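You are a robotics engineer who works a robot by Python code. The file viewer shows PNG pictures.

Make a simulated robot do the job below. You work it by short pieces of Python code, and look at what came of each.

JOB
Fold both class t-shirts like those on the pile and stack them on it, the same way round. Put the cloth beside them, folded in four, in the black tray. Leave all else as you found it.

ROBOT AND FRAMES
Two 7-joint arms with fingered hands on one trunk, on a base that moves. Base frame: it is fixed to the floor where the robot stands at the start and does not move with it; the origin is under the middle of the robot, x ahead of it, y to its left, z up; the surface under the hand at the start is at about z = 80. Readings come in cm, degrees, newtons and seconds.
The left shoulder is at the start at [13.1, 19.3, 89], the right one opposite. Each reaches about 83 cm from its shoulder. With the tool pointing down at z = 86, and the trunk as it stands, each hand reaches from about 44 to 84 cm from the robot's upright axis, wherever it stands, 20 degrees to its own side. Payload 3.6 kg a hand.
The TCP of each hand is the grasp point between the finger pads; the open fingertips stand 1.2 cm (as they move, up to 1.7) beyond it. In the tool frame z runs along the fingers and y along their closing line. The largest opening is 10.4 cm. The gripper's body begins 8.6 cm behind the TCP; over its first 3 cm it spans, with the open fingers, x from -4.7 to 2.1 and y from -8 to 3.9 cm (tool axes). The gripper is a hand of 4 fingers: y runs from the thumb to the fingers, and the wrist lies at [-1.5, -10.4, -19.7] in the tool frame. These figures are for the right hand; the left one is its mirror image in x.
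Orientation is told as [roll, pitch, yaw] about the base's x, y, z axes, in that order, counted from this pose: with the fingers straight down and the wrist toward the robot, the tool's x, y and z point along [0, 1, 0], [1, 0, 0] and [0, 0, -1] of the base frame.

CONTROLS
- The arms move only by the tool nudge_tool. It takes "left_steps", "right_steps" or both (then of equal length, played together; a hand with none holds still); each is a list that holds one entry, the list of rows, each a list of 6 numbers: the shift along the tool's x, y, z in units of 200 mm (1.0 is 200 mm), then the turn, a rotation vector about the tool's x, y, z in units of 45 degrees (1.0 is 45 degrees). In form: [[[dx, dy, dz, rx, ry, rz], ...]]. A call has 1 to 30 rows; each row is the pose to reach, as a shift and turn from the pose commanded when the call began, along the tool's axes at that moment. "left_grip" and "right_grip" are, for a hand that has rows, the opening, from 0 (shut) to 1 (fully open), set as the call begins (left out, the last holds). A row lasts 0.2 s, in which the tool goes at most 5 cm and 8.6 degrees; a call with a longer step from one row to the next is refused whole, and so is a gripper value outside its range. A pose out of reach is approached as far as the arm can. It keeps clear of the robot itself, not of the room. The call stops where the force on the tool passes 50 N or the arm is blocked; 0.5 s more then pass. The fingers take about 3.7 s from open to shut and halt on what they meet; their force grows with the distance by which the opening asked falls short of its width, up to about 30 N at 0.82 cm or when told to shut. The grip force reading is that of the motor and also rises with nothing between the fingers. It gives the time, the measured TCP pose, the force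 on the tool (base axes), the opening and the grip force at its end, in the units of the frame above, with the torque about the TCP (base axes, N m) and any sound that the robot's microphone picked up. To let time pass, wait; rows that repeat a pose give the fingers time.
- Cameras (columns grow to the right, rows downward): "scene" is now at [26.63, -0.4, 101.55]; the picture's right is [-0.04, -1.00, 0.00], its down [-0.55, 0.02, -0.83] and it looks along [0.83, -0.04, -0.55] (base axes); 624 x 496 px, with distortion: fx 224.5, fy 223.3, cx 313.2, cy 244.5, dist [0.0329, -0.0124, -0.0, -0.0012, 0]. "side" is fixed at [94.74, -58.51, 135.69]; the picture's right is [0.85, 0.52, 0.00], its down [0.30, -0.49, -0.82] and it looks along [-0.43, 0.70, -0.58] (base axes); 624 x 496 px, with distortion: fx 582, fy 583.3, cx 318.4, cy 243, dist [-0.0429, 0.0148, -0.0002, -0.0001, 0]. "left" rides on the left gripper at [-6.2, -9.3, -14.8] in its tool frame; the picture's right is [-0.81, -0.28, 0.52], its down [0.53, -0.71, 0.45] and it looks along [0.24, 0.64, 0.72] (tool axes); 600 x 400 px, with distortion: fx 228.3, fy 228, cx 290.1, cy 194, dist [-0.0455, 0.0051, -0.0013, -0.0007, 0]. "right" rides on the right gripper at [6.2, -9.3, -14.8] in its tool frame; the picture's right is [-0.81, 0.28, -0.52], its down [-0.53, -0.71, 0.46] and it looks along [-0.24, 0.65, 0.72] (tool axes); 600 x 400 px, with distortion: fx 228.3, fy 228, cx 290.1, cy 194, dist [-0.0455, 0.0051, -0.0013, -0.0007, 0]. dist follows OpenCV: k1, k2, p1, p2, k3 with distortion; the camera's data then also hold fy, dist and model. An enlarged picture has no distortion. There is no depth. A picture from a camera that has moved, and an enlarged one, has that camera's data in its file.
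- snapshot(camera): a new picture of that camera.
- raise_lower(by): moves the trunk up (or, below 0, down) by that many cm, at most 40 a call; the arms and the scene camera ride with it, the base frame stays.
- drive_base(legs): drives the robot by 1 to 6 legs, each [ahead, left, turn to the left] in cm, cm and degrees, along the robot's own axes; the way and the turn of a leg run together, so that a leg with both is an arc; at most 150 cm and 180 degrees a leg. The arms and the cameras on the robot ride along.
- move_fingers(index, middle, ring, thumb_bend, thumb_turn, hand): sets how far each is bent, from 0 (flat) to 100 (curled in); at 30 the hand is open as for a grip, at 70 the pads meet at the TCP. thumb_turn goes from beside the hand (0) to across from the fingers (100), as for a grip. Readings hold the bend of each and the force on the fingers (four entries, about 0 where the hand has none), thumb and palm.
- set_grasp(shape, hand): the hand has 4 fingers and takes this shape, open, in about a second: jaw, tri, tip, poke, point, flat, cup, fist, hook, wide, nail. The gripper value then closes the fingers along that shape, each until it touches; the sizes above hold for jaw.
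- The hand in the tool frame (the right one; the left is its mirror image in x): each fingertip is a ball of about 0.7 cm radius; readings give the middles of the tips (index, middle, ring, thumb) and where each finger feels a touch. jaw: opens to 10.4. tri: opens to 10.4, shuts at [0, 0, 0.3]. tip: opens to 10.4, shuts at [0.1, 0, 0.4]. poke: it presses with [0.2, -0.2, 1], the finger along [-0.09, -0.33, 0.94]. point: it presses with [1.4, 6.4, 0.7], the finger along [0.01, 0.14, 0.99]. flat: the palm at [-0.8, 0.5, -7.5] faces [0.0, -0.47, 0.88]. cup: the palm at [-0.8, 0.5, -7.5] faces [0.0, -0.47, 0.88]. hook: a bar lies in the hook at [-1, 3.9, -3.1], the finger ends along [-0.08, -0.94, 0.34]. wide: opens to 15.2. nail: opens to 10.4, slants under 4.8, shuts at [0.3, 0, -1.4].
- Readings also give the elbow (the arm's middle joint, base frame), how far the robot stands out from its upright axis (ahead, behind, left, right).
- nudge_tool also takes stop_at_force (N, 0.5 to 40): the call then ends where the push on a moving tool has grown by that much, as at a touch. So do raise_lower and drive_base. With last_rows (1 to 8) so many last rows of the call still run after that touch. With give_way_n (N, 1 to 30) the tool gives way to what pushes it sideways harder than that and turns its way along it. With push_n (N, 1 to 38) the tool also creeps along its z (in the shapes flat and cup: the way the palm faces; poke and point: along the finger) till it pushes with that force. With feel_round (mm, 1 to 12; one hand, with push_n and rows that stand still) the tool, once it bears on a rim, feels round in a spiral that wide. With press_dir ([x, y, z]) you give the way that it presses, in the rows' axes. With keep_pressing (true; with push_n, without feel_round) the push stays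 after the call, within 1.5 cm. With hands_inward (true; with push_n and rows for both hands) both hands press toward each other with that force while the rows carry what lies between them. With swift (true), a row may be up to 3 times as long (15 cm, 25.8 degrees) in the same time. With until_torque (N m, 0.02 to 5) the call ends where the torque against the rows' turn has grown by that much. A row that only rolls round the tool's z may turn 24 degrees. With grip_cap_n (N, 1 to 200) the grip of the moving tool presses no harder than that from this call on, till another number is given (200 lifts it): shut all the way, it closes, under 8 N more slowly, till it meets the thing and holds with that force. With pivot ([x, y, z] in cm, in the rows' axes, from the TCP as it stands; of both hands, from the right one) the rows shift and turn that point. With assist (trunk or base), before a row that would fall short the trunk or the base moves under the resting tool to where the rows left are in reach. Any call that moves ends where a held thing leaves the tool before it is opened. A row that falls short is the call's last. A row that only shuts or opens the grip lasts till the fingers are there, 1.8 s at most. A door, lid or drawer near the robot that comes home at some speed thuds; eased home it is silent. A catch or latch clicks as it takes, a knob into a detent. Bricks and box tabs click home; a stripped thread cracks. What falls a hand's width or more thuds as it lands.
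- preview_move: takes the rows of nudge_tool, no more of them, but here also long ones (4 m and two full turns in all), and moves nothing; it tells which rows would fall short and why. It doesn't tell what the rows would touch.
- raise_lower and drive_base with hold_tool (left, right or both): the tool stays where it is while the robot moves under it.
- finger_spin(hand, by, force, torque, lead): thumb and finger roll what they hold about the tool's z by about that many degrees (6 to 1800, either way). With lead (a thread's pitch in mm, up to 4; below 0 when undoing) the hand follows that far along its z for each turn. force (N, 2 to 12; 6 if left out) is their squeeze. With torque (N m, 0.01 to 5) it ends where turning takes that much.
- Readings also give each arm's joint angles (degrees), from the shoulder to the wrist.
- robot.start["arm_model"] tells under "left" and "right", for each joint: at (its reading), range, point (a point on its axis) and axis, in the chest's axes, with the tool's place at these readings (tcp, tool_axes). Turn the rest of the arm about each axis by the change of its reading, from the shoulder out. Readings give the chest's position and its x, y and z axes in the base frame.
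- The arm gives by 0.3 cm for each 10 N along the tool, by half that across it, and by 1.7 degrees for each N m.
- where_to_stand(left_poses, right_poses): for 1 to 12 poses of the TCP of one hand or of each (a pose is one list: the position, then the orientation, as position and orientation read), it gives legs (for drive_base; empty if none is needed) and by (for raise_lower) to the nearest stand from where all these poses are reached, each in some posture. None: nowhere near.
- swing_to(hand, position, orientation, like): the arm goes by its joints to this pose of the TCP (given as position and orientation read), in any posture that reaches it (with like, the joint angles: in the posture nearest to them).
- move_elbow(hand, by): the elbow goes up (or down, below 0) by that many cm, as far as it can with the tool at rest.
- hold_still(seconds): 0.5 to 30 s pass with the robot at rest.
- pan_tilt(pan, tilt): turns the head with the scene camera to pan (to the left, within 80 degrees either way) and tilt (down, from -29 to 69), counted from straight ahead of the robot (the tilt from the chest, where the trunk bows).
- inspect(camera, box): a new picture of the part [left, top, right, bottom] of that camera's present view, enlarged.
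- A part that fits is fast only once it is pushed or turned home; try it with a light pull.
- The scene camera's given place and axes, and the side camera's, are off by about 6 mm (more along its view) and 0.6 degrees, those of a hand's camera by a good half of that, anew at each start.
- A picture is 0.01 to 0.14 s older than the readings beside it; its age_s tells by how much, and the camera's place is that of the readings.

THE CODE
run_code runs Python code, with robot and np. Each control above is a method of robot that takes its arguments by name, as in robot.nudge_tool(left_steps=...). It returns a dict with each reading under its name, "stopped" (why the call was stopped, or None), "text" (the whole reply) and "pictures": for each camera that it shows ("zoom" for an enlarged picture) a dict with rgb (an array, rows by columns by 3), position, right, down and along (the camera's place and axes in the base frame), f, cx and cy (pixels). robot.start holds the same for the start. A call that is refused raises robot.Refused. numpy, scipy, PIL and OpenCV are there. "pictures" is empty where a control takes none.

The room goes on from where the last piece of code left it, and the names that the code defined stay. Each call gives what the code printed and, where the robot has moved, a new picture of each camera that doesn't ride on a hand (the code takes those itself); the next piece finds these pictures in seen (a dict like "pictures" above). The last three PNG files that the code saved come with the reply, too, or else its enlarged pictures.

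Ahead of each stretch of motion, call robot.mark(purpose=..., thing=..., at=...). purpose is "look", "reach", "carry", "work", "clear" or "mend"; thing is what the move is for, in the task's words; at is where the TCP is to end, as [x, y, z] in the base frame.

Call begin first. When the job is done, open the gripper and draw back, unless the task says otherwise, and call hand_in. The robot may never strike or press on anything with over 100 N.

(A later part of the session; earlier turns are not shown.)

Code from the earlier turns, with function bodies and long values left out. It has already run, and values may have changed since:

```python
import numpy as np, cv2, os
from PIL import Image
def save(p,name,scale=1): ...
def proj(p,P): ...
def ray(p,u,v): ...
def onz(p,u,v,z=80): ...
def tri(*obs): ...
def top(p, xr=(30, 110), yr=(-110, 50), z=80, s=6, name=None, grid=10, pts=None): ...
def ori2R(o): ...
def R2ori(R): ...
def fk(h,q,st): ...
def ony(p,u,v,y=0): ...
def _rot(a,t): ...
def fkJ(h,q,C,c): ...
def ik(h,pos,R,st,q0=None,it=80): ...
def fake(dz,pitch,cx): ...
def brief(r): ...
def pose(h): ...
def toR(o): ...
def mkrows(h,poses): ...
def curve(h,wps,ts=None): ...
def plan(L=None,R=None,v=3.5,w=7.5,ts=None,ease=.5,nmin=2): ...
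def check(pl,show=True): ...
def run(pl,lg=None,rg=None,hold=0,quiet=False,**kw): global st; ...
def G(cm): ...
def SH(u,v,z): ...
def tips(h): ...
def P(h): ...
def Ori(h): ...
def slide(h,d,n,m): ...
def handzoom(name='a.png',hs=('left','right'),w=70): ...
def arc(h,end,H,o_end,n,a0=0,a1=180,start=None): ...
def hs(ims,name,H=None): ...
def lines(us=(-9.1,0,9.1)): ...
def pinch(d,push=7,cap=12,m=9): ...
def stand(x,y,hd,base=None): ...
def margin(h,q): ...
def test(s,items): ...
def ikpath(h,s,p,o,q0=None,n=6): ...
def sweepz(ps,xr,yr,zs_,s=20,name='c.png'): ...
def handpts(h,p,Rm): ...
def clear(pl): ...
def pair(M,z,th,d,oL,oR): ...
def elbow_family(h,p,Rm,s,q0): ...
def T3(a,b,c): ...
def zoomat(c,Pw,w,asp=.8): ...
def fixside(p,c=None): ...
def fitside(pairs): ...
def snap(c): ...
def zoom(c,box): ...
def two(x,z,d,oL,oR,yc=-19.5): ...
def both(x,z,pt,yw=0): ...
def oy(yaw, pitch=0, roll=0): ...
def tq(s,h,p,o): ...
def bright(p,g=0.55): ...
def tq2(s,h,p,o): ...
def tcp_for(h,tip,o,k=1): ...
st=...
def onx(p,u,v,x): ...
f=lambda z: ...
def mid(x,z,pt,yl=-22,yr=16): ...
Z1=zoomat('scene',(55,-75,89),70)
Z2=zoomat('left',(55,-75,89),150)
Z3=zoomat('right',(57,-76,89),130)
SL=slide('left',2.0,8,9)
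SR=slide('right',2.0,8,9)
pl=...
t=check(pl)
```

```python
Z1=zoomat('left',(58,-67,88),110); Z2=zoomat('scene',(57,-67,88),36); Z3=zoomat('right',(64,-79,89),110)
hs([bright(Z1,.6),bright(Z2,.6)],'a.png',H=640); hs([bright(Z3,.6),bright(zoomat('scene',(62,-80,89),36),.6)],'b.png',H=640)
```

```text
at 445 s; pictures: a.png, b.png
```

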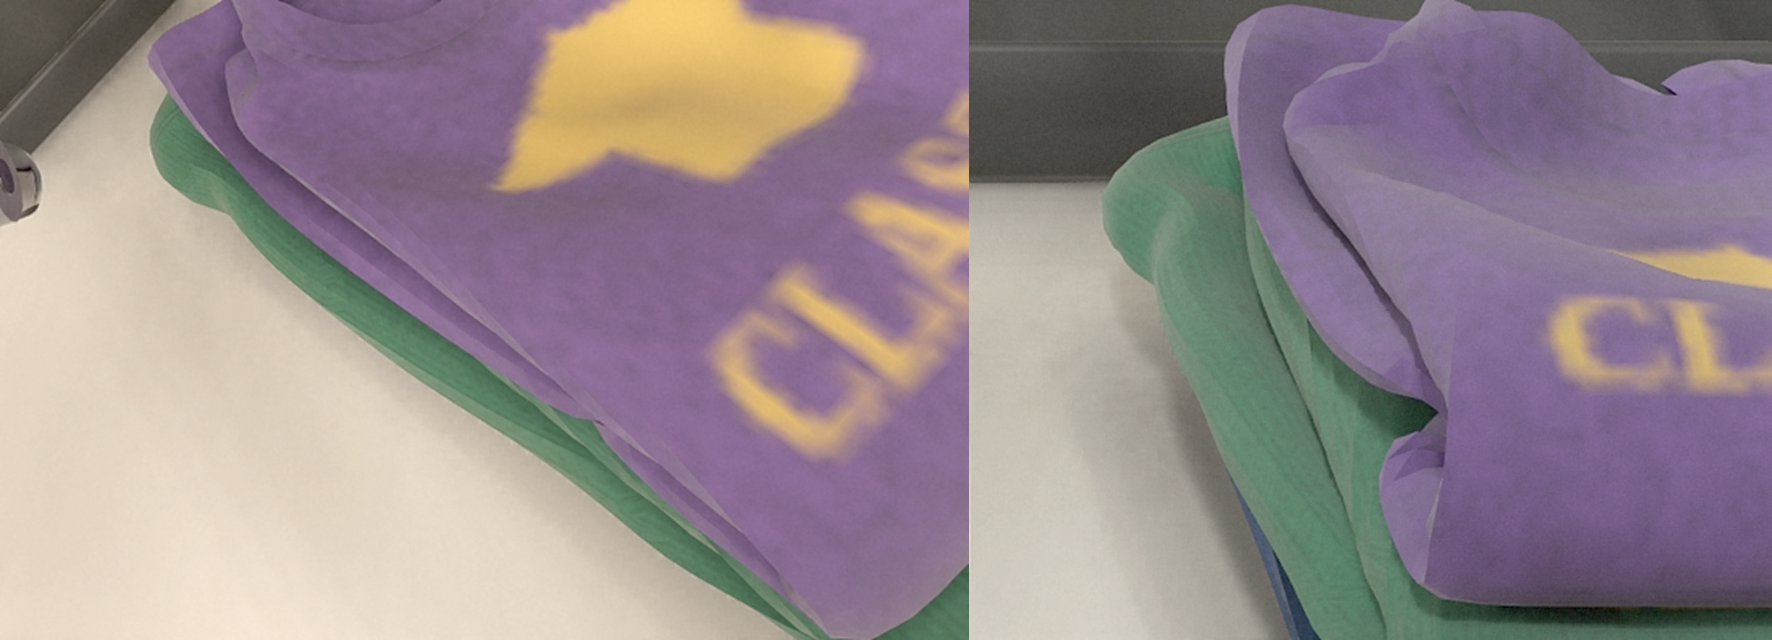

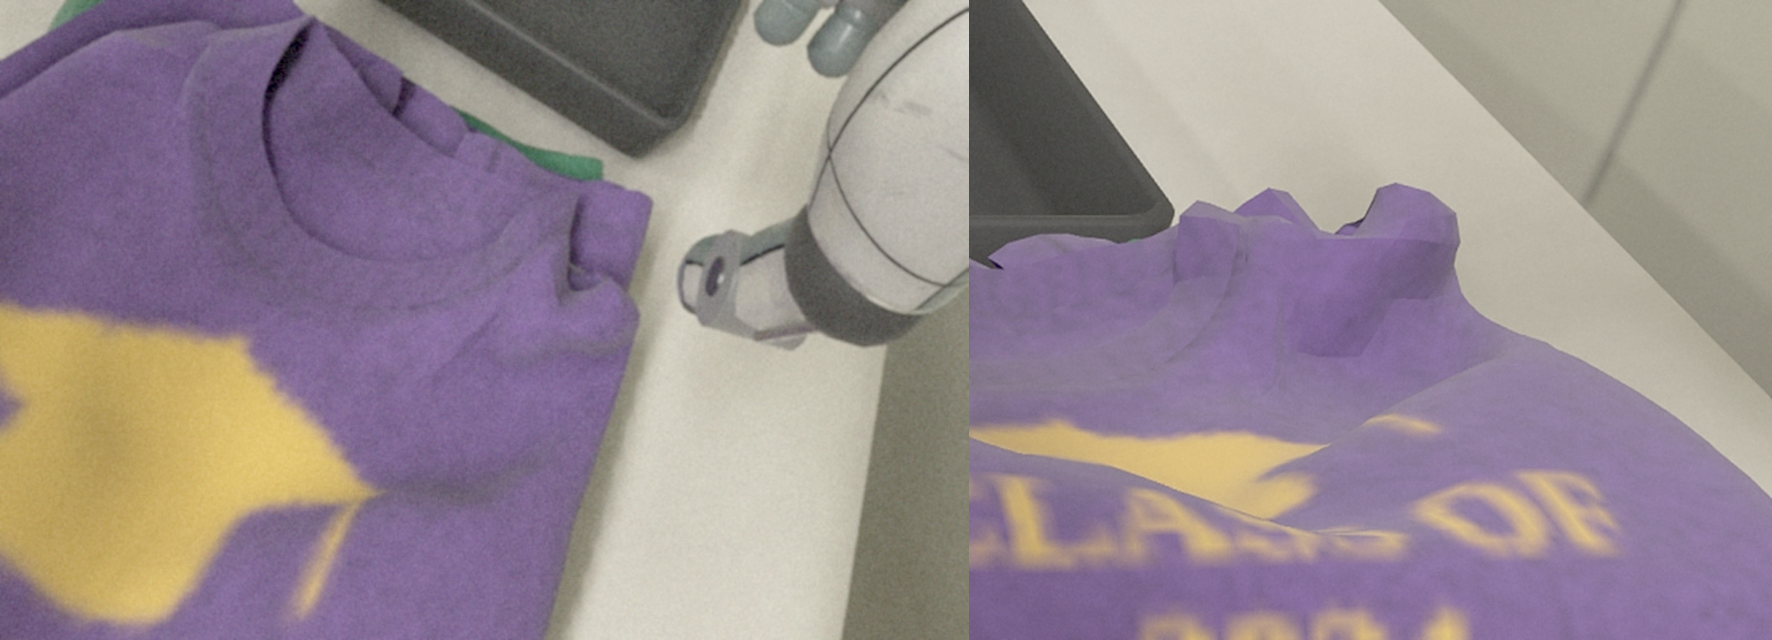

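```python
oL=(0,0,-20); oR=(0,0,18)
pl=plan(L=[((58,-66.5,95.5),(0,-3,-19)),((54.2,-69.3,92.0),oL)],R=[((59.5,-81,95.5),(0,-3,14)),((55.8,-81.0,92.0),oR)],v=3)
t=check(pl); clear(pl)
if t.startswith('every'):
    robot.mark(purpose='work',thing='purple t-shirt',at=[52,-69.6,89])
    run(pl,lg=G(1.8),rg=G(1.8),quiet=True)
    pl=plan(L=[((53.7,-69.35,89.9),oL),((52.6,-69.5,89.0),oL),((51.4,-69.7,88.9),oL)],R=[((55.3,-81.05,89.9),oR),((54.2,-81.2,89.0),oR),((53.0,-81.4,88.9),oR)],v=.7)
    run(pl,stop_at_force=4); print(st['stands out'])
    hs([bright(zoomat('scene',(55,-75,88),75),.75),bright(snap('left'),.8)],'a.png',H=620)
```

```text
left 7 rows; ik err 0.05 elbow min z 108.3 q [139.   9. -86.  90.  69. -79.  64.]
right 7 rows; ik err 0.05 elbow min z 102.1 q [ 125.   61.  -68.  106. -102.   76. -154.]
every row is in reach
left fingertips at the last pose, as now bent (base frame): [[57.0, -71.0, 91.6], [57.6, -69.4, 91.6], [58.2, -67.9, 92.0], [51.1, -68.2, 91.7]]
right fingertips at the last pose, as now bent (base frame): [[58.7, -79.3, 91.6], [59.2, -81.0, 91.6], [59.7, -82.5, 92.0], [52.7, -81.9, 91.7]]
arm-arm clearance 1.5 (6, 6, 6)
{'clock': 449.9, 'stopped': None, 'robot x, y, heading': [-1.98, -57.56, 0.3], 'chest position': [6.12, -57.58, 102.81]}
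left pos [51.41, -69.65, 88.94] ori [-0.1, -0.1, -20.1] F [0.9, 0.2, 0.5] open 1.89 gf 0.1 ff [0.0, 0.0, 0.1, 0.1, 0.0, 0.0] elb [38.5, -35.9, 107.2]
right pos [53.02, -81.37, 88.89] ori [0.1, 0.1, 18.0] F [0.3, 0.3, 0.6] open 1.76 gf 0.1 ff [0.1, 0.0, 0.0, 0.1, 0.0, 0.0] elb [22.5, -104.5, 101.2]
[61.0, 29.0, 27.0, 54.0]
at 450 s; pictures: scene, side, a.png
```

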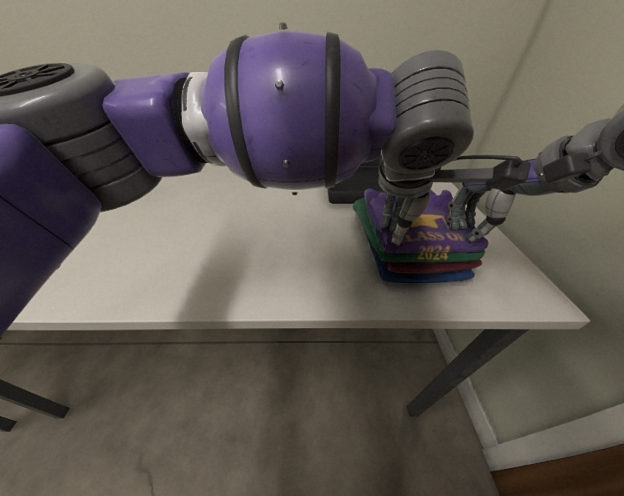

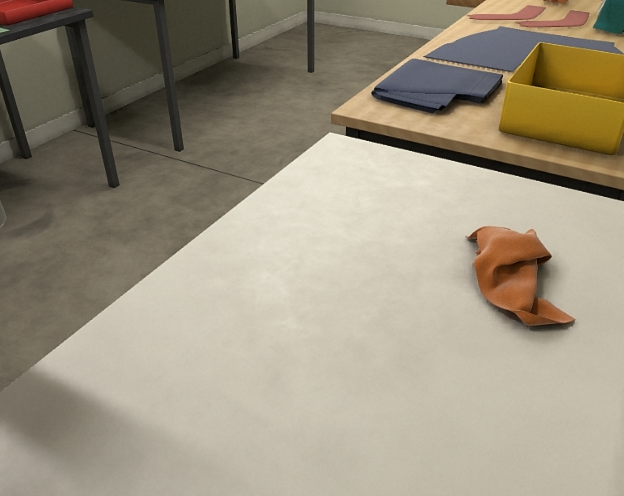

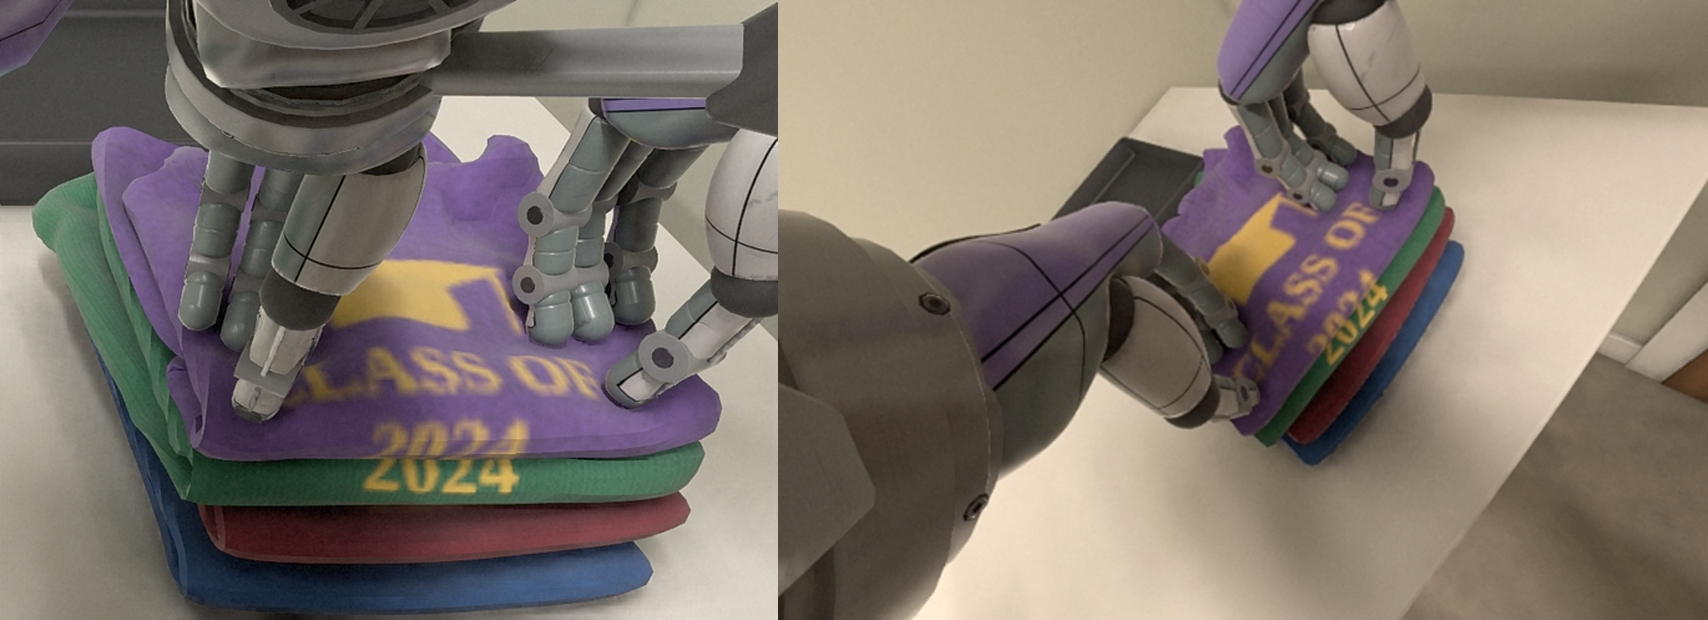

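```python
robot.mark(purpose='clear',thing='purple t-shirt',at=[59,-68,95])
pl=plan(L=[((51.4,-69.7,92.3),oL),((58.5,-67.3,95),(0,0,-18))],R=[((53.0,-81.4,92.3),oR),((60.5,-81,95),(0,0,14))],v=2)
t=check(pl,False); clear(pl)
if t.startswith('every'):
    run(pl)
    hs([bright(zoomat('scene',(57,-75,87),75),.75),bright(snap('left'),.8)],'a.png',H=620)
    pL=snap('left'); pR=snap('right')
    ims=[top(p,(42,78),(-92,-58),z=z,s=16,grid=5) for p,z in ((pL,88.5),(pR,88.5),(snap('scene'),88.5))]
    Image.fromarray(bright(np.hstack(ims),.75)).save('b.png')
```

```text
arm-arm clearance 1.4 (3, 6, 6)
{'clock': 452.0, 'stopped': None, 'robot x, y, heading': [-1.98, -57.56, 0.3], 'chest position': [6.11, -57.58, 102.75]}
left pos [58.55, -67.31, 95.04] ori [0.2, -0.1, -18.0] F [0.1, 0.0, 0.3] open 1.72 gf 0.0 ff [0.1, 0.0, 0.0, 0.0, 0.0, 0.1] elb [37.9, -36.5, 109.8]
right pos [60.48, -80.98, 95.0] ori [0.0, -0.1, 14.0] F [-0.3, 0.3, 0.0] open 1.54 gf 0.1 ff [0.0, 0.0, 0.1, 0.0, 0.0, 0.1] elb [28.7, -100.1, 103.6]
at 452 s; pictures: scene, side, a.png, b.png
```

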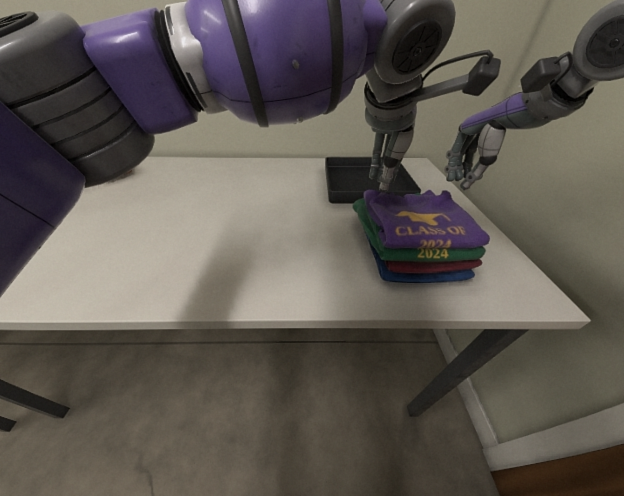

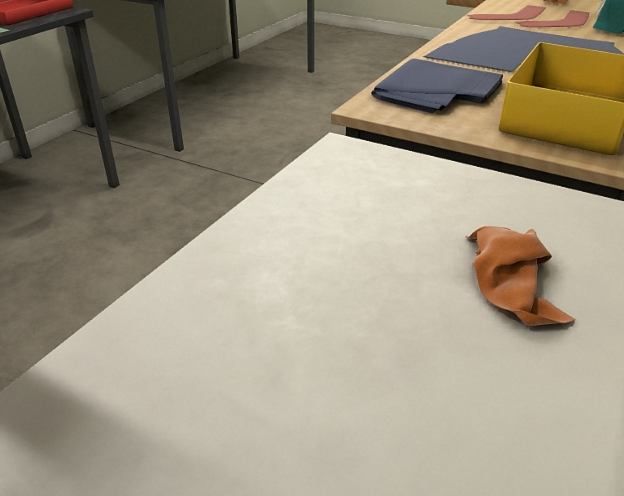

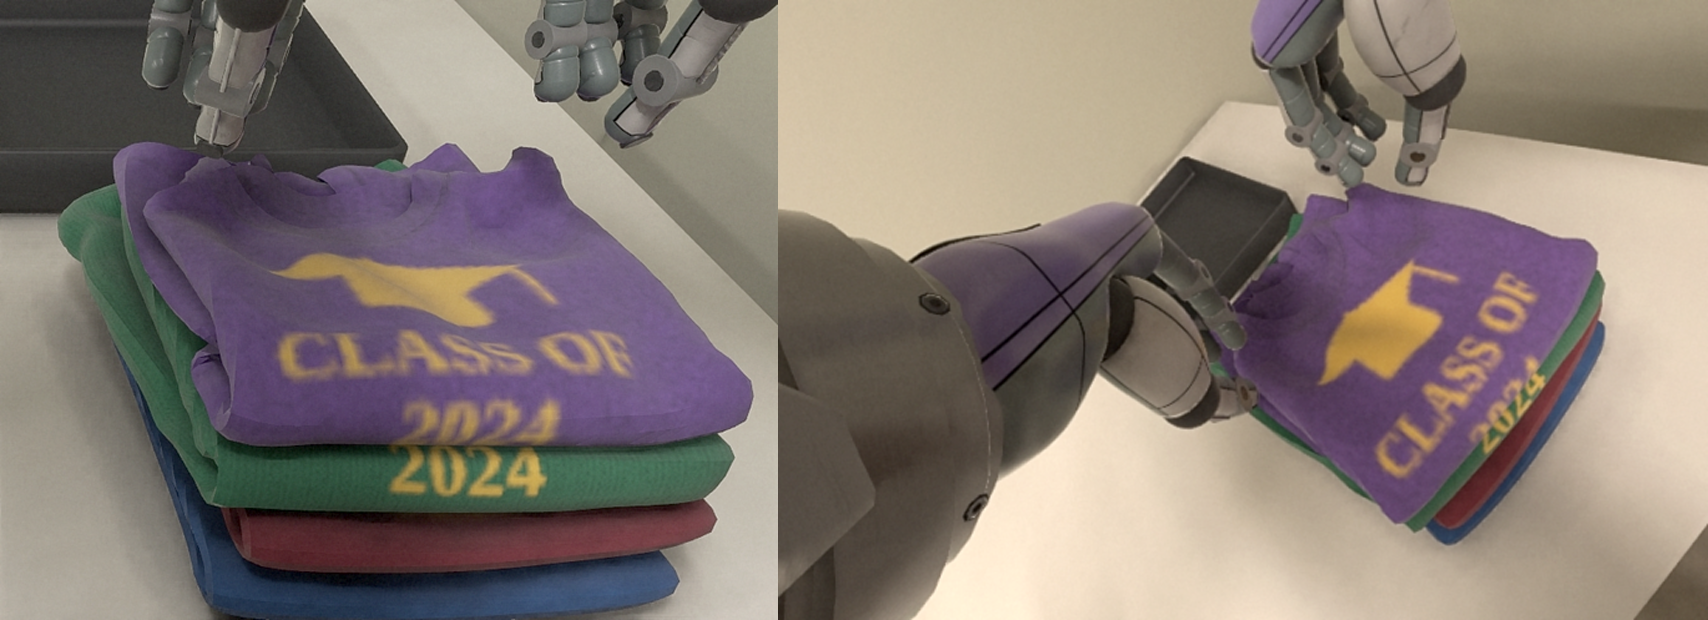

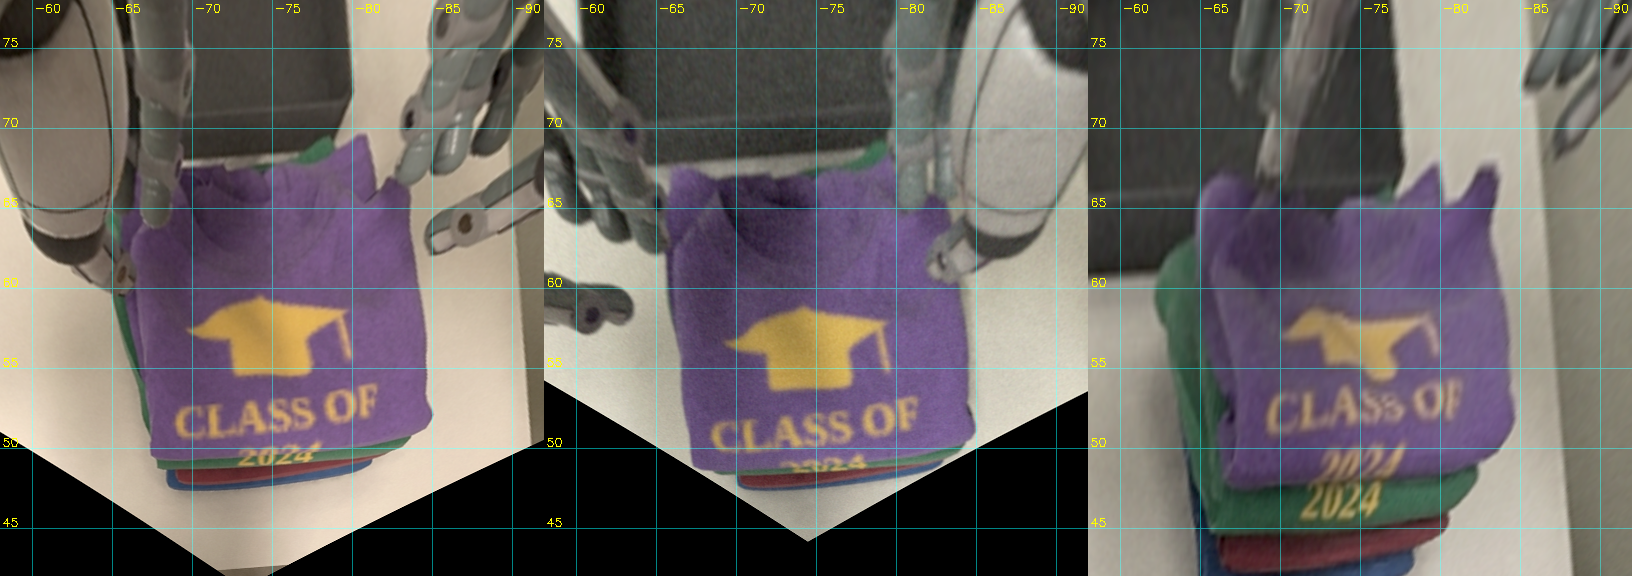

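```python
Z1=zoomat('scene',(63,-74,89),50); Z2=zoomat('left',(63,-75,89),85); Z3=zoomat('right',(63,-73,89),85)
g=lambda z:(lambda b:np.pad(b,((0,max(0,497-b.shape[0])),(0,max(0,624-b.shape[1])),(0,0)))[:497,:624])(bright(z,.55))
Image.fromarray(np.hstack([g(z) for z in (Z1,Z2,Z3)])).save('a.png')
```

```text
at 452 s; pictures: a.png
```

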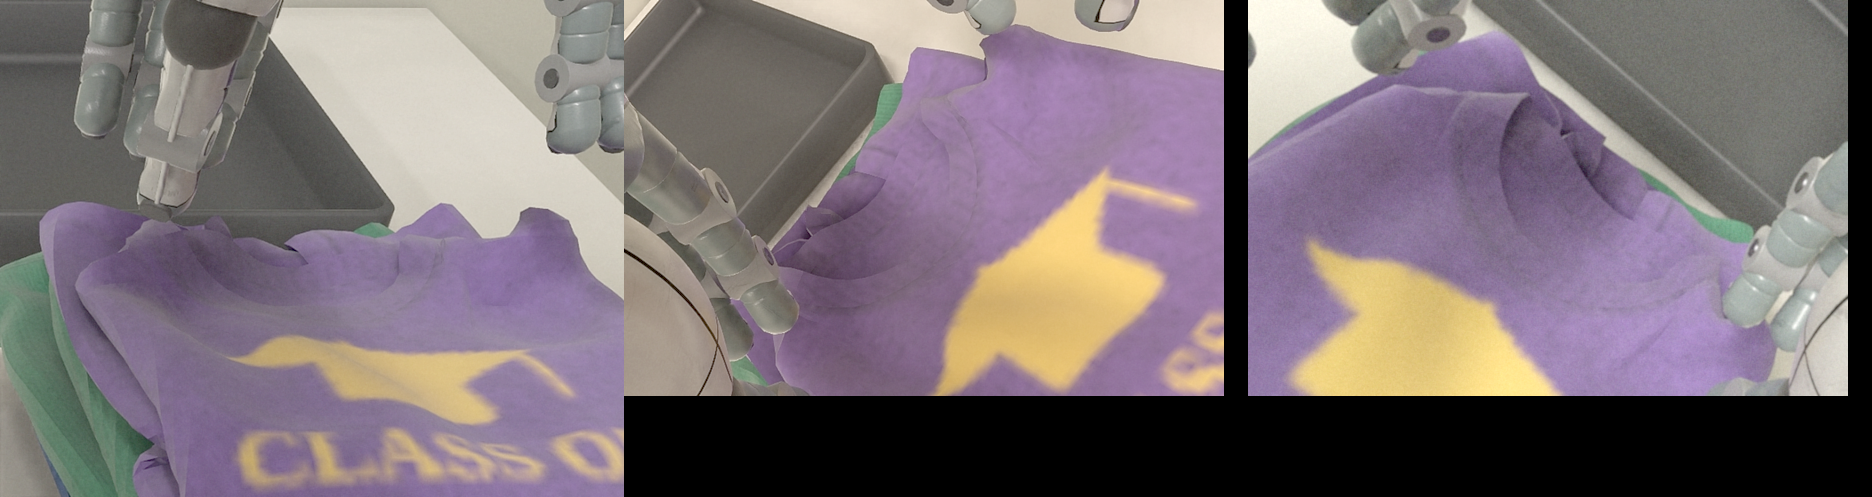

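```python
print('left collar tip',tri((Z1,180,225),(Z3,1530-1248,95)))
print('left shoulder',tri((Z1,78,285),(Z3,1395-1248,86)))
print('left hem corner',tri((Z1,75,203),(Z3,1500-1248,32)))
print('right collar tip',tri((Z1,440,240),(Z2,925-624,100)))
print('right shoulder',tri((Z1,535,208),(Z2,1010-624,28)))
print('right hem corner',tri((Z1,443,204),(Z2,915-624,48)))
print('cap right',tri((Z1,535,351),(Z2,1107-624,170)))
print('cap left',tri((Z1,228,359),(Z3,1310-1248,238)))
print('cap base right',tri((Z1,498,420),(Z2,1163-624,275)))
print('cap base left',tri((Z1,338,398),(Z2,1062-624,388),(Z3,1290-1248,380)))
```

```text
left collar tip (array([ 65.41, -69.56,  88.88]), [0.46, 0.46])
left shoulder (array([ 62.64, -66.01,  87.7 ]), [0.19, 0.19])
left hem corner (array([ 67.29, -66.31,  88.4 ]), [0.22, 0.22])
right collar tip (array([ 68.06, -79.81,  86.92]), [0.45, 0.45])
right shoulder (array([ 65.2 , -82.15,  89.71]), [0.43, 0.43])
right hem corner (array([ 71.88, -81.82,  86.25]), [0.05, 0.05])
cap right (array([ 58.6 , -79.84,  88.18]), [0.09, 0.09])
cap left (array([ 56.37, -69.61,  89.02]), [0.15, 0.15])
cap base right (array([ 54.85, -77.55,  88.13]), [0.01, 0.01])
cap base left (array([ 53.84, -72.47,  89.43]), [0.2, 0.42, 0.41])
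at 452 s; pictures: none, as the robot has not moved
```

```python
SP={c:snap(c) for c in ('scene','left','right')}
Zs=zoom('side',[455,215,590,335]); save(bright(Zs,.8),'a.png',1.8)
ps=snap('side'); save(top(ps,(68,100),(2,40),z=81,s=26,grid=5),'b.png')
ps0=robot.start['pictures']; print(ps0.keys())
hs([ps0['scene'],ps0['side']],'c.png',H=700)
```

```text
dict_keys(['scene', 'right', 'left', 'side'])
at 452 s; pictures: a.png, b.png, c.png
```

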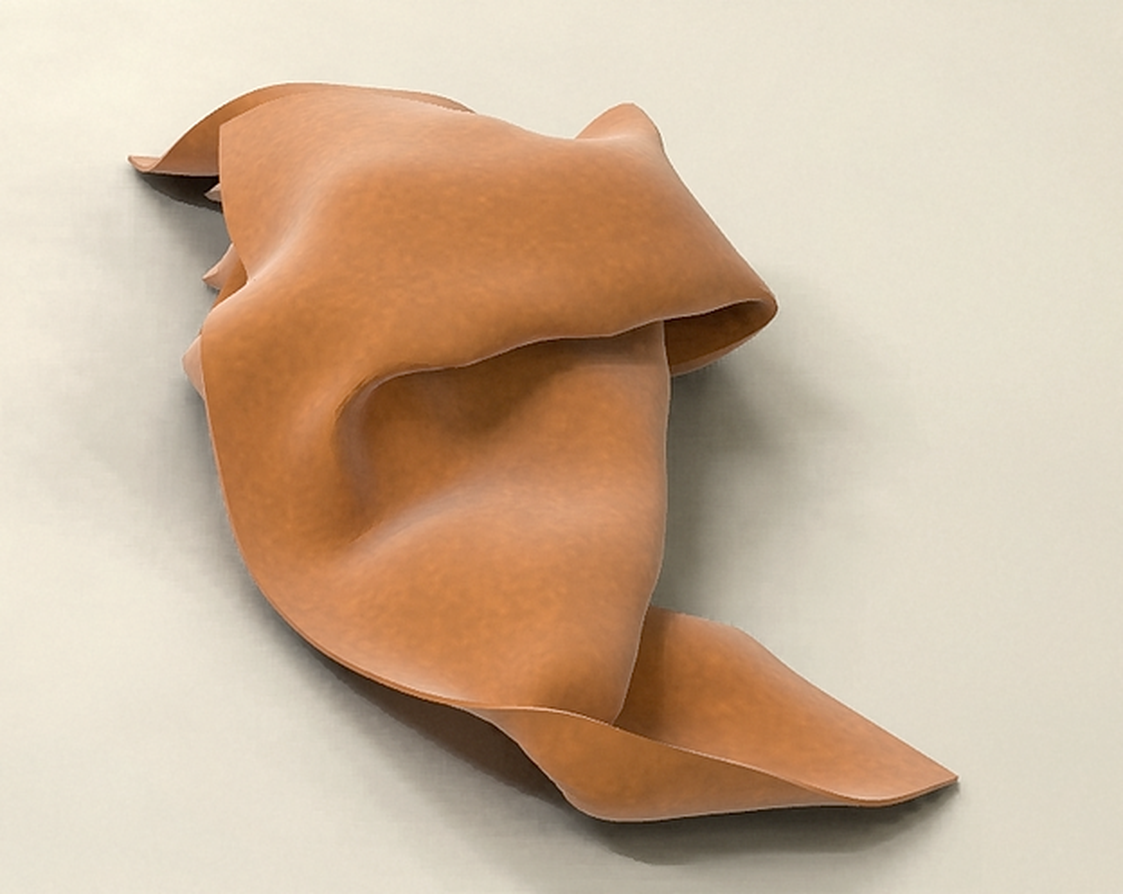

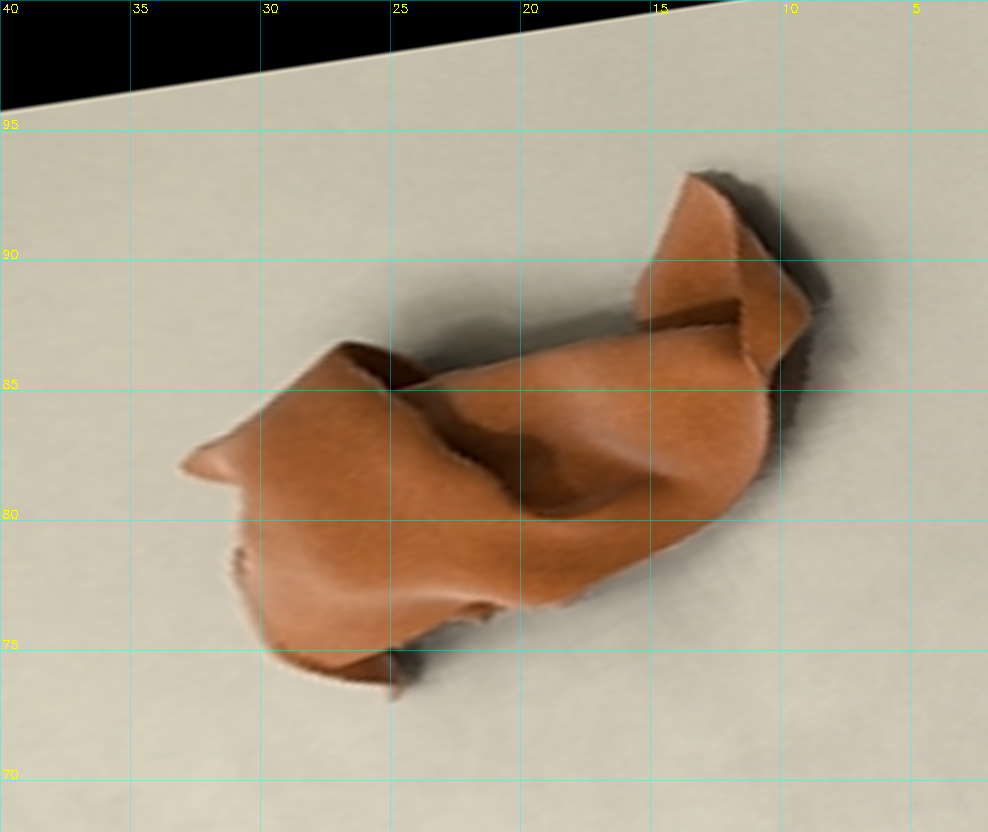

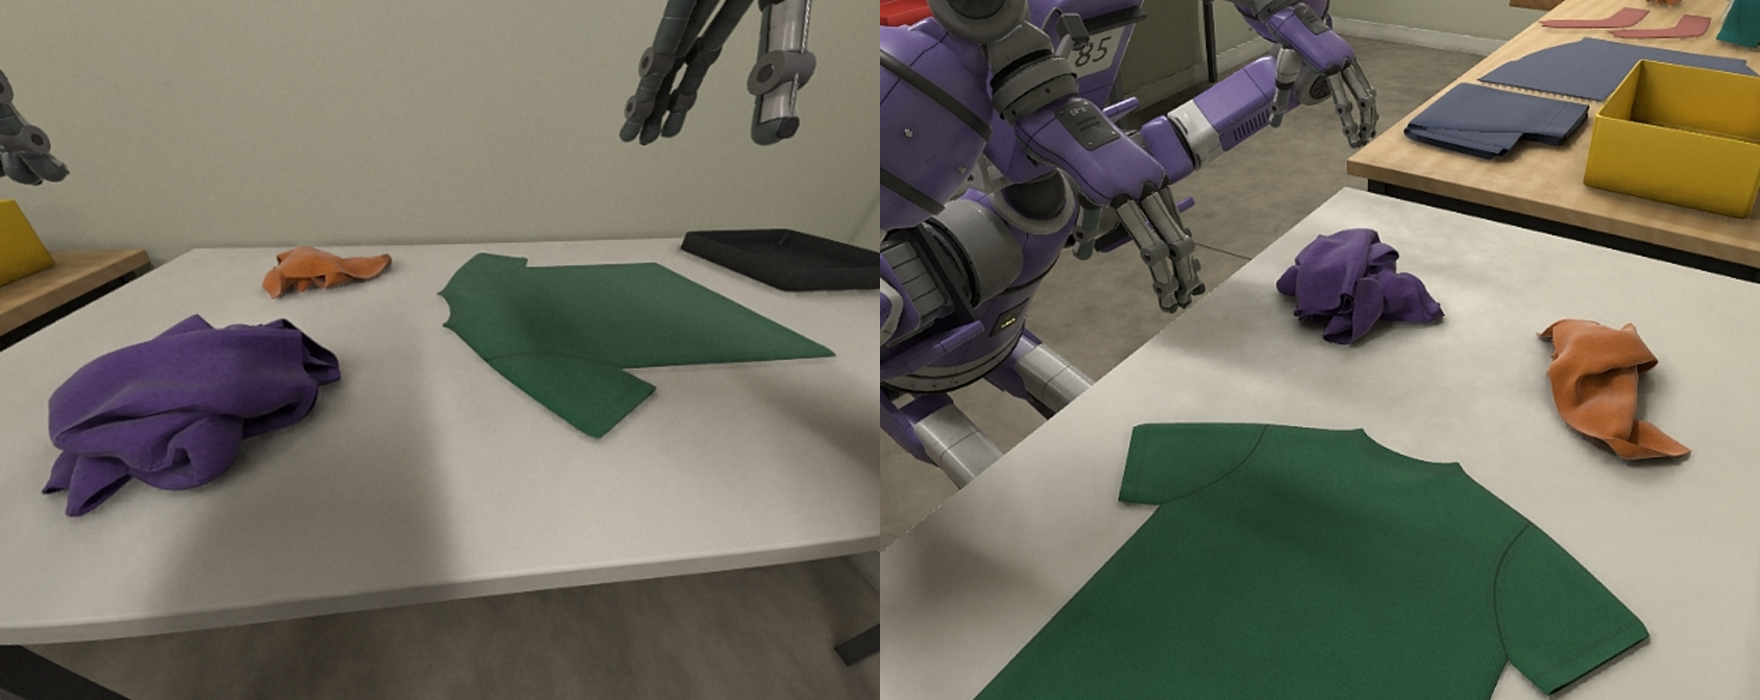

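```python
robot.mark(purpose='reach',thing='cloth',at=[72,30,99])
pl=plan(L=[((52,-37,100),(0,-5,-12))],R=[((61,-72,100),(0,-5,5))],v=4); t=check(pl,False); clear(pl)
if t.startswith('every'):
    run(pl,lg=G(3),rg=G(3),quiet=True)
    st=robot.drive_base(legs=[[19,69,0]]); brief(st); print(st['stands out'])
    Zc=zoomat('scene',(82,20,82),50); save(bright(Zc,.8),'a.png',1.8)
    hs([bright(snap('left'),.8),bright(snap('right'),.8)],'b.png',H=560)
```

```text
arm-arm clearance 3.7 (0, 6, 6)
{'clock': 461.2, 'stopped': None, 'robot x, y, heading': [16.05, 12.73, 1.3], 'chest position': [24.55, 13.18, 102.73]}
left pos [69.95, 34.78, 99.98] ori [0.1, -4.9, -10.7] F [-0.3, -0.1, 0.0] open 2.84 gf 0.2 ff [0.0, 0.1, 0.0, 0.1, 0.0, 0.0] elb [41.3, 59.0, 107.4]
right pos [79.76, 0.02, 99.98] ori [-0.1, -4.7, 6.3] F [-0.4, 0.1, 0.1] open 2.64 gf 0.1 ff [0.1, 0.0, 0.0, 0.0, 0.1, 0.1] elb [52.1, -23.6, 106.5]
[69.0, 29.0, 52.0, 45.0]
at 461 s; pictures: scene, side, a.png, b.png
```

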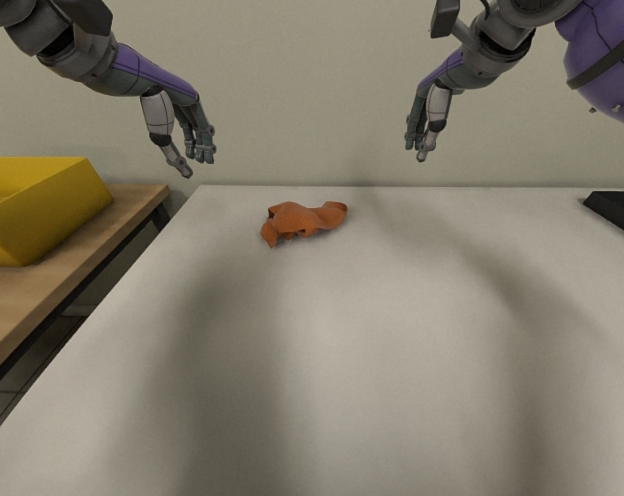

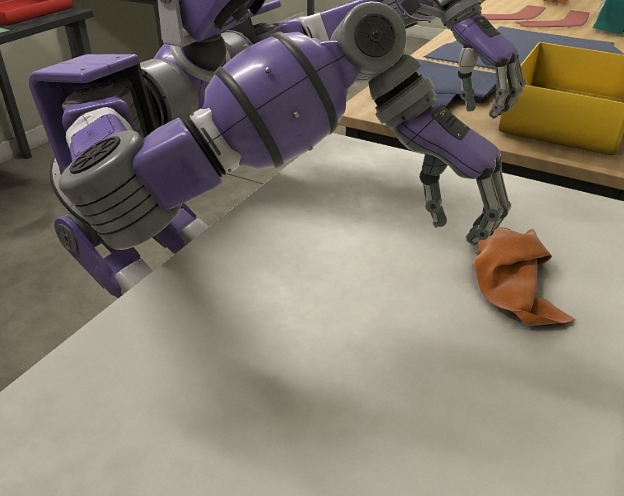

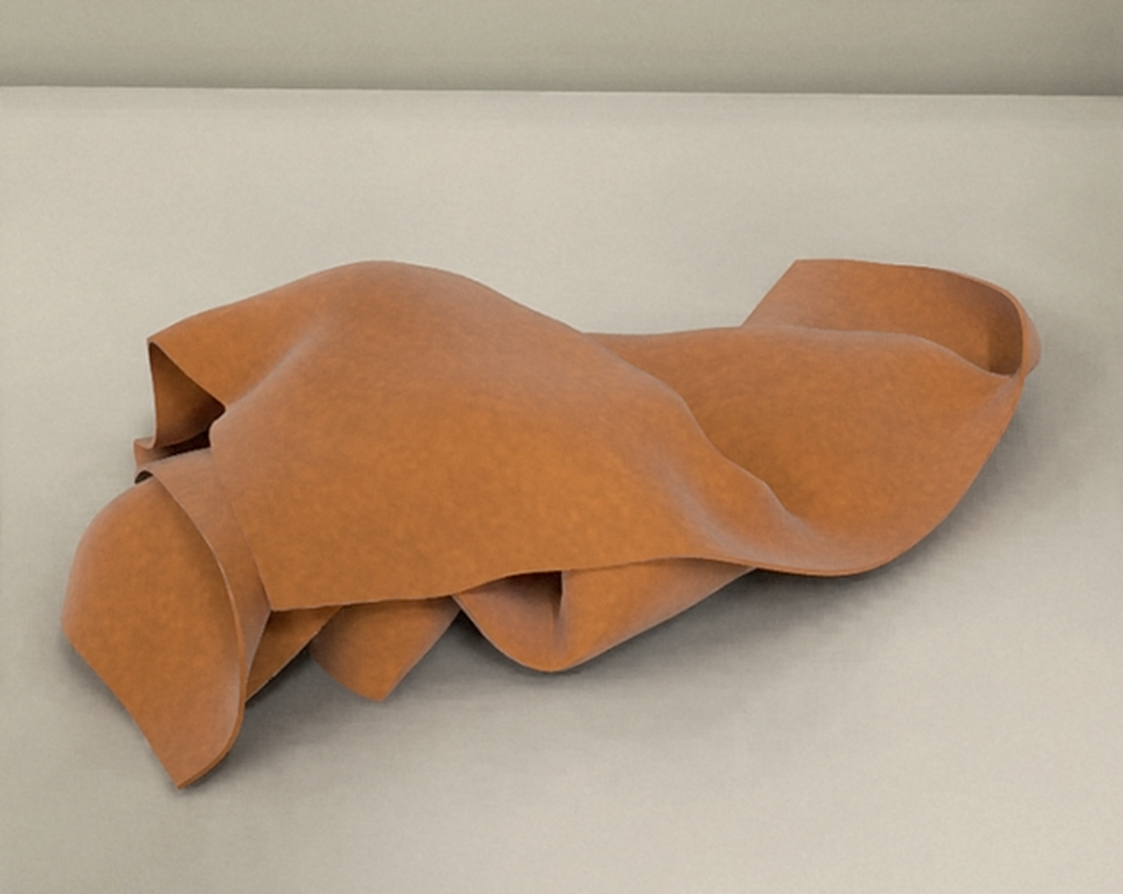

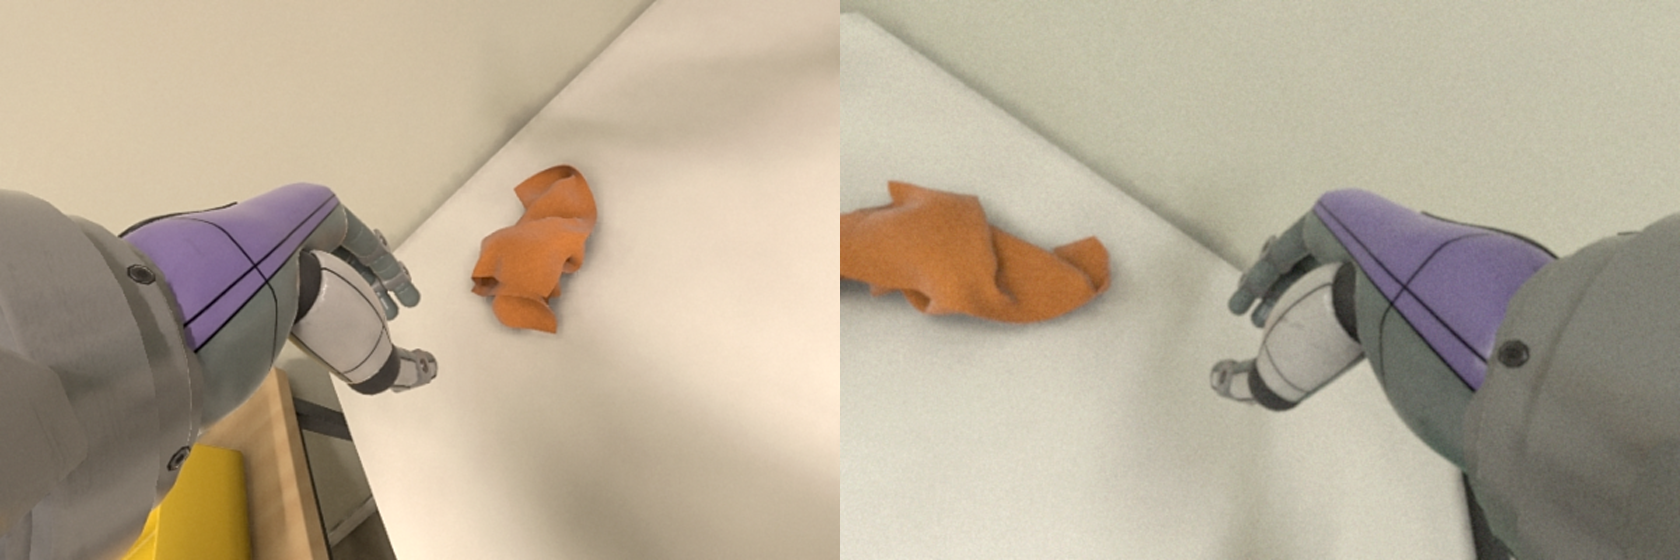

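```python
ZL=zoomat('left',(82,20,82),75); ZR=zoomat('right',(85,17,82),100)
hs([bright(ZL,.8),bright(ZR,.8)],'a.png',H=632); print(ZL['rgb'].shape,ZR['rgb'].shape)
k=1.8
for nme,a,b in [('A',(797,261),(958,778)),('B',(271,610),(222,125)),('C',(181,789),(129,158)),('D?',(381,700),(204,279)),('tip',(150,340),(630,103))]:
    print(nme,tri((Zc,a[0]/k,a[1]/k),(Zs,b[0]/k,b[1]/k)),onz(Zc,a[0]/k,a[1]/k,80.3).round(1),onz(Zs,b[0]/k,b[1]/k,80.3).round(1))
```

```text
(396, 600, 3) (396, 600, 3)
A (array([93.53, 15.41, 79.74]), [0.29, 0.29]) [93.1 15.6 80.3] [93.4 14.3 80.3]
B (array([75.11, 24.85, 82.66]), [0.15, 0.15]) [78.2 25.8 80.3] [74.2 28.2 80.3]
C (array([72.78, 26.43, 79.99]), [0.13, 0.13]) [72.6 26.4 80.3] [72.9 25.8 80.3]
D? (array([75.82, 23.02, 79.87]), [0.17, 0.17]) [75.5 23.  80.3] [75.9 22.2 80.3]
tip (array([82.73, 28.97, 83.64]), [0.17, 0.17]) [88.  30.8 80.3] [81.9 34.1 80.3]
at 461 s; pictures: a.png
```

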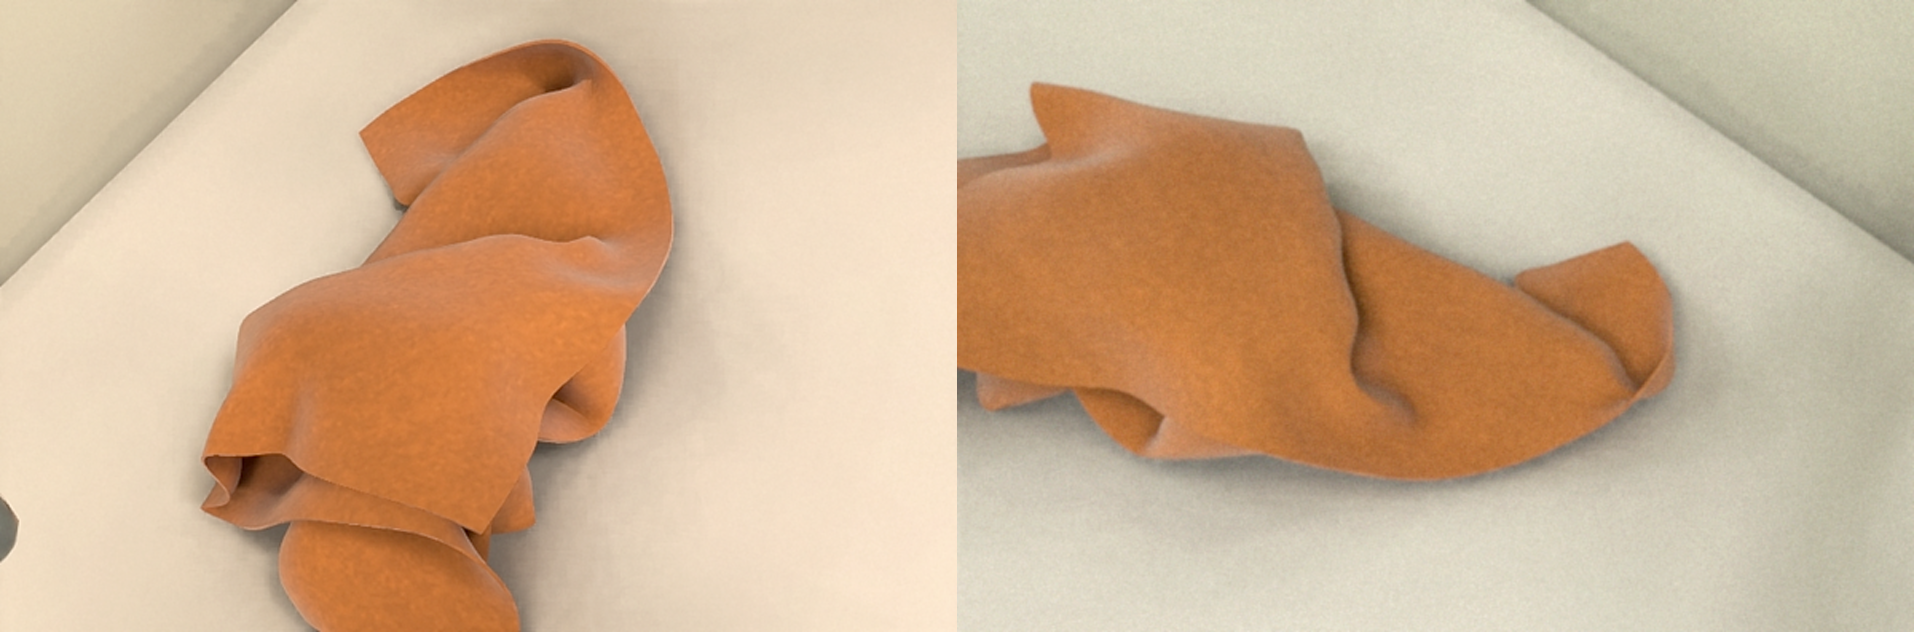

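```python
for it in [('left',(73,23.5,85),(0,-38,-5)),('left',(77.3,23,83.5),(0,-38,-5)),('left',(77.3,23,83.5),(0,-38,-20)),('right',(91.6,15,81.7),(0,-3,12)),('right',(91.6,15,81.7),(0,-6,20))]:
    print(tq2(st,*it))
pl=plan(L=[((70,28,92),(0,-24,-9)),((71.5,23.6,85.8),(0,-38,-8))],R=[((87,9,94),(0,-6,11)),((91.3,14.6,88),(0,-8,15))],v=3)
t=check(pl); clear(pl)
print('A',tri((Zc,797/1.8,261/1.8),(ZL,360/1.596,133/1.596),(ZR,(1630-958)/1.596,241/1.596)))
print('B',tri((Zc,271/1.8,610/1.8),(ZL,482/1.596,532/1.596)))
print('D',tri((Zc,381/1.8,700/1.8),(ZL,534/1.596,527/1.596),(ZR,(988-958)/1.596,409/1.596)))
```

```text
l (73, 23.5, 85) (0, -38, -5) e0.0 m9 q[116, 50, -94, 135, 0, -78, 91] elb[47.0, 55.0, 97.0]
l (77.3, 23, 83.5) (0, -38, -5) e0.0 m19 q[114, 46, -93, 124, -1, -72, 91] elb[48.0, 54.0, 96.0]
l (77.3, 23, 83.5) (0, -38, -20) e0.0 m21 q[108, 54, -86, 122, 2, -47, 81] elb[45.0, 57.0, 95.0]
r (91.6, 15, 81.7) (0, -3, 12) e0.0 m28 q[122, 7, -80, 50, -123, 61, -143] elb[58.0, -7.0, 99.0]
r (91.6, 15, 81.7) (0, -6, 20) e0.0 m21 q[121, 11, -78, 55, -121, 56, -151] elb[58.0, -9.0, 99.0]
left 10 rows; ik err 0.0 elbow min z 97.3 q [116.  53. -94. 138.   1. -76.  90.]
right 10 rows; ik err 0.05 elbow min z 101.5 q [ 126.   13.  -78.   60. -123.   62. -143.]
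every row is in reach
left fingertips at the last pose, as now bent (base frame): [[73.4, 22.7, 86.8], [73.6, 24.4, 86.8], [73.6, 26.0, 87.1], [69.9, 23.8, 84.1]]
right fingertips at the last pose, as now bent (base frame): [[93.3, 15.8, 87.9], [93.8, 14.1, 87.9], [94.2, 12.6, 88.2], [89.2, 14.1, 87.4]]
arm-arm clearance 9.9 (9, 1, 6)
A (array([93.82, 15.74, 80.04]), [0.23, 0.26, 0.17])
B (array([75.73, 25.01, 82.41]), [0.11, 0.11])
D (array([75.78, 23.29, 80.24]), [0.24, 0.32, 0.24])
at 461 s; pictures: scene, side
```

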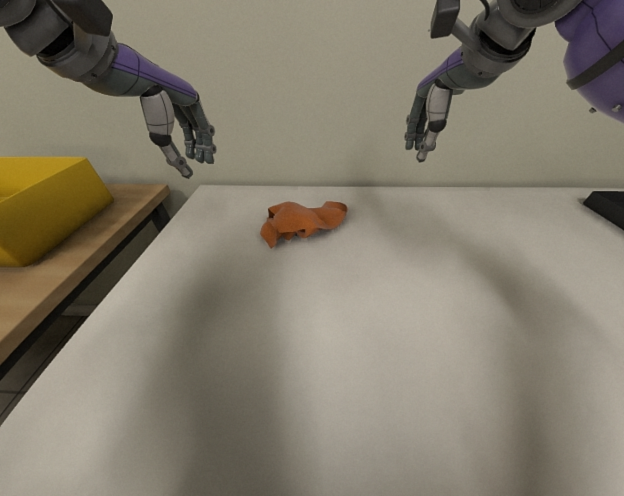

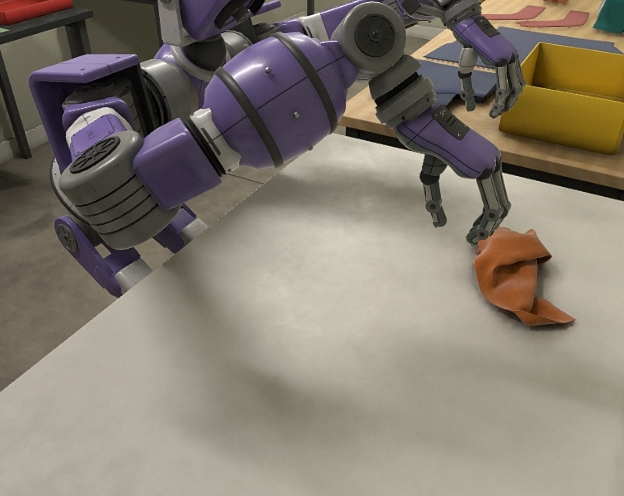

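```python
pl=plan(L=[((70,28,92),(0,-24,-9)),((73.0,23.2,84.6),(0,-38,-6))],R=[((87,9,94),(0,-6,11)),((91.5,14.8,87),(0,-6,15))],v=3)
t=check(pl,False); clear(pl)
if t.startswith('every'):
    robot.mark(purpose='reach',thing='cloth',at=[73,23.2,84.6])
    run(pl,lg=G(3.5),rg=G(2.8))
    ZL=zoomat('left',(76,23,82.5),60); ZS=zoomat('side',(76,23,82.5),40); ZR=zoomat('right',(80,21,82.5),100)
    Image.fromarray(np.hstack([g(z) for z in (ZL,ZS,ZR)])).save('a.png')
    pR=snap('right'); save(top(pR,(84,98),(6,22),z=80.3,s=40,grid=2,pts=tips('right')),'b.png')
    print(tips('left').round(1))
```

```text
arm-arm clearance 9.6 (9, 1, 6)
{'clock': 463.6, 'stopped': None, 'robot x, y, heading': [16.05, 12.75, 1.3], 'chest position': [24.56, 13.21, 102.76]}
left pos [72.97, 23.23, 84.6] ori [0.0, -38.1, -5.9] F [0.5, 0.1, 0.1] open 3.34 gf 0.1 ff [0.1, 0.0, 0.0, 0.0, 0.1, 0.0] elb [46.8, 55.0, 96.2]
right pos [91.45, 14.86, 86.99] ori [0.0, -5.7, 14.8] F [-0.3, 0.1, 0.2] open 2.6 gf 0.1 ff [0.0, 0.0, 0.0, 0.1, 0.1, 0.1] elb [57.8, -8.1, 101.4]
[[75.  22.4 85.8]
 [75.3 24.2 85.8]
 [75.2 25.7 86.1]
 [71.2 23.5 82.8]]
at 464 s; pictures: scene, side, a.png, b.png
```

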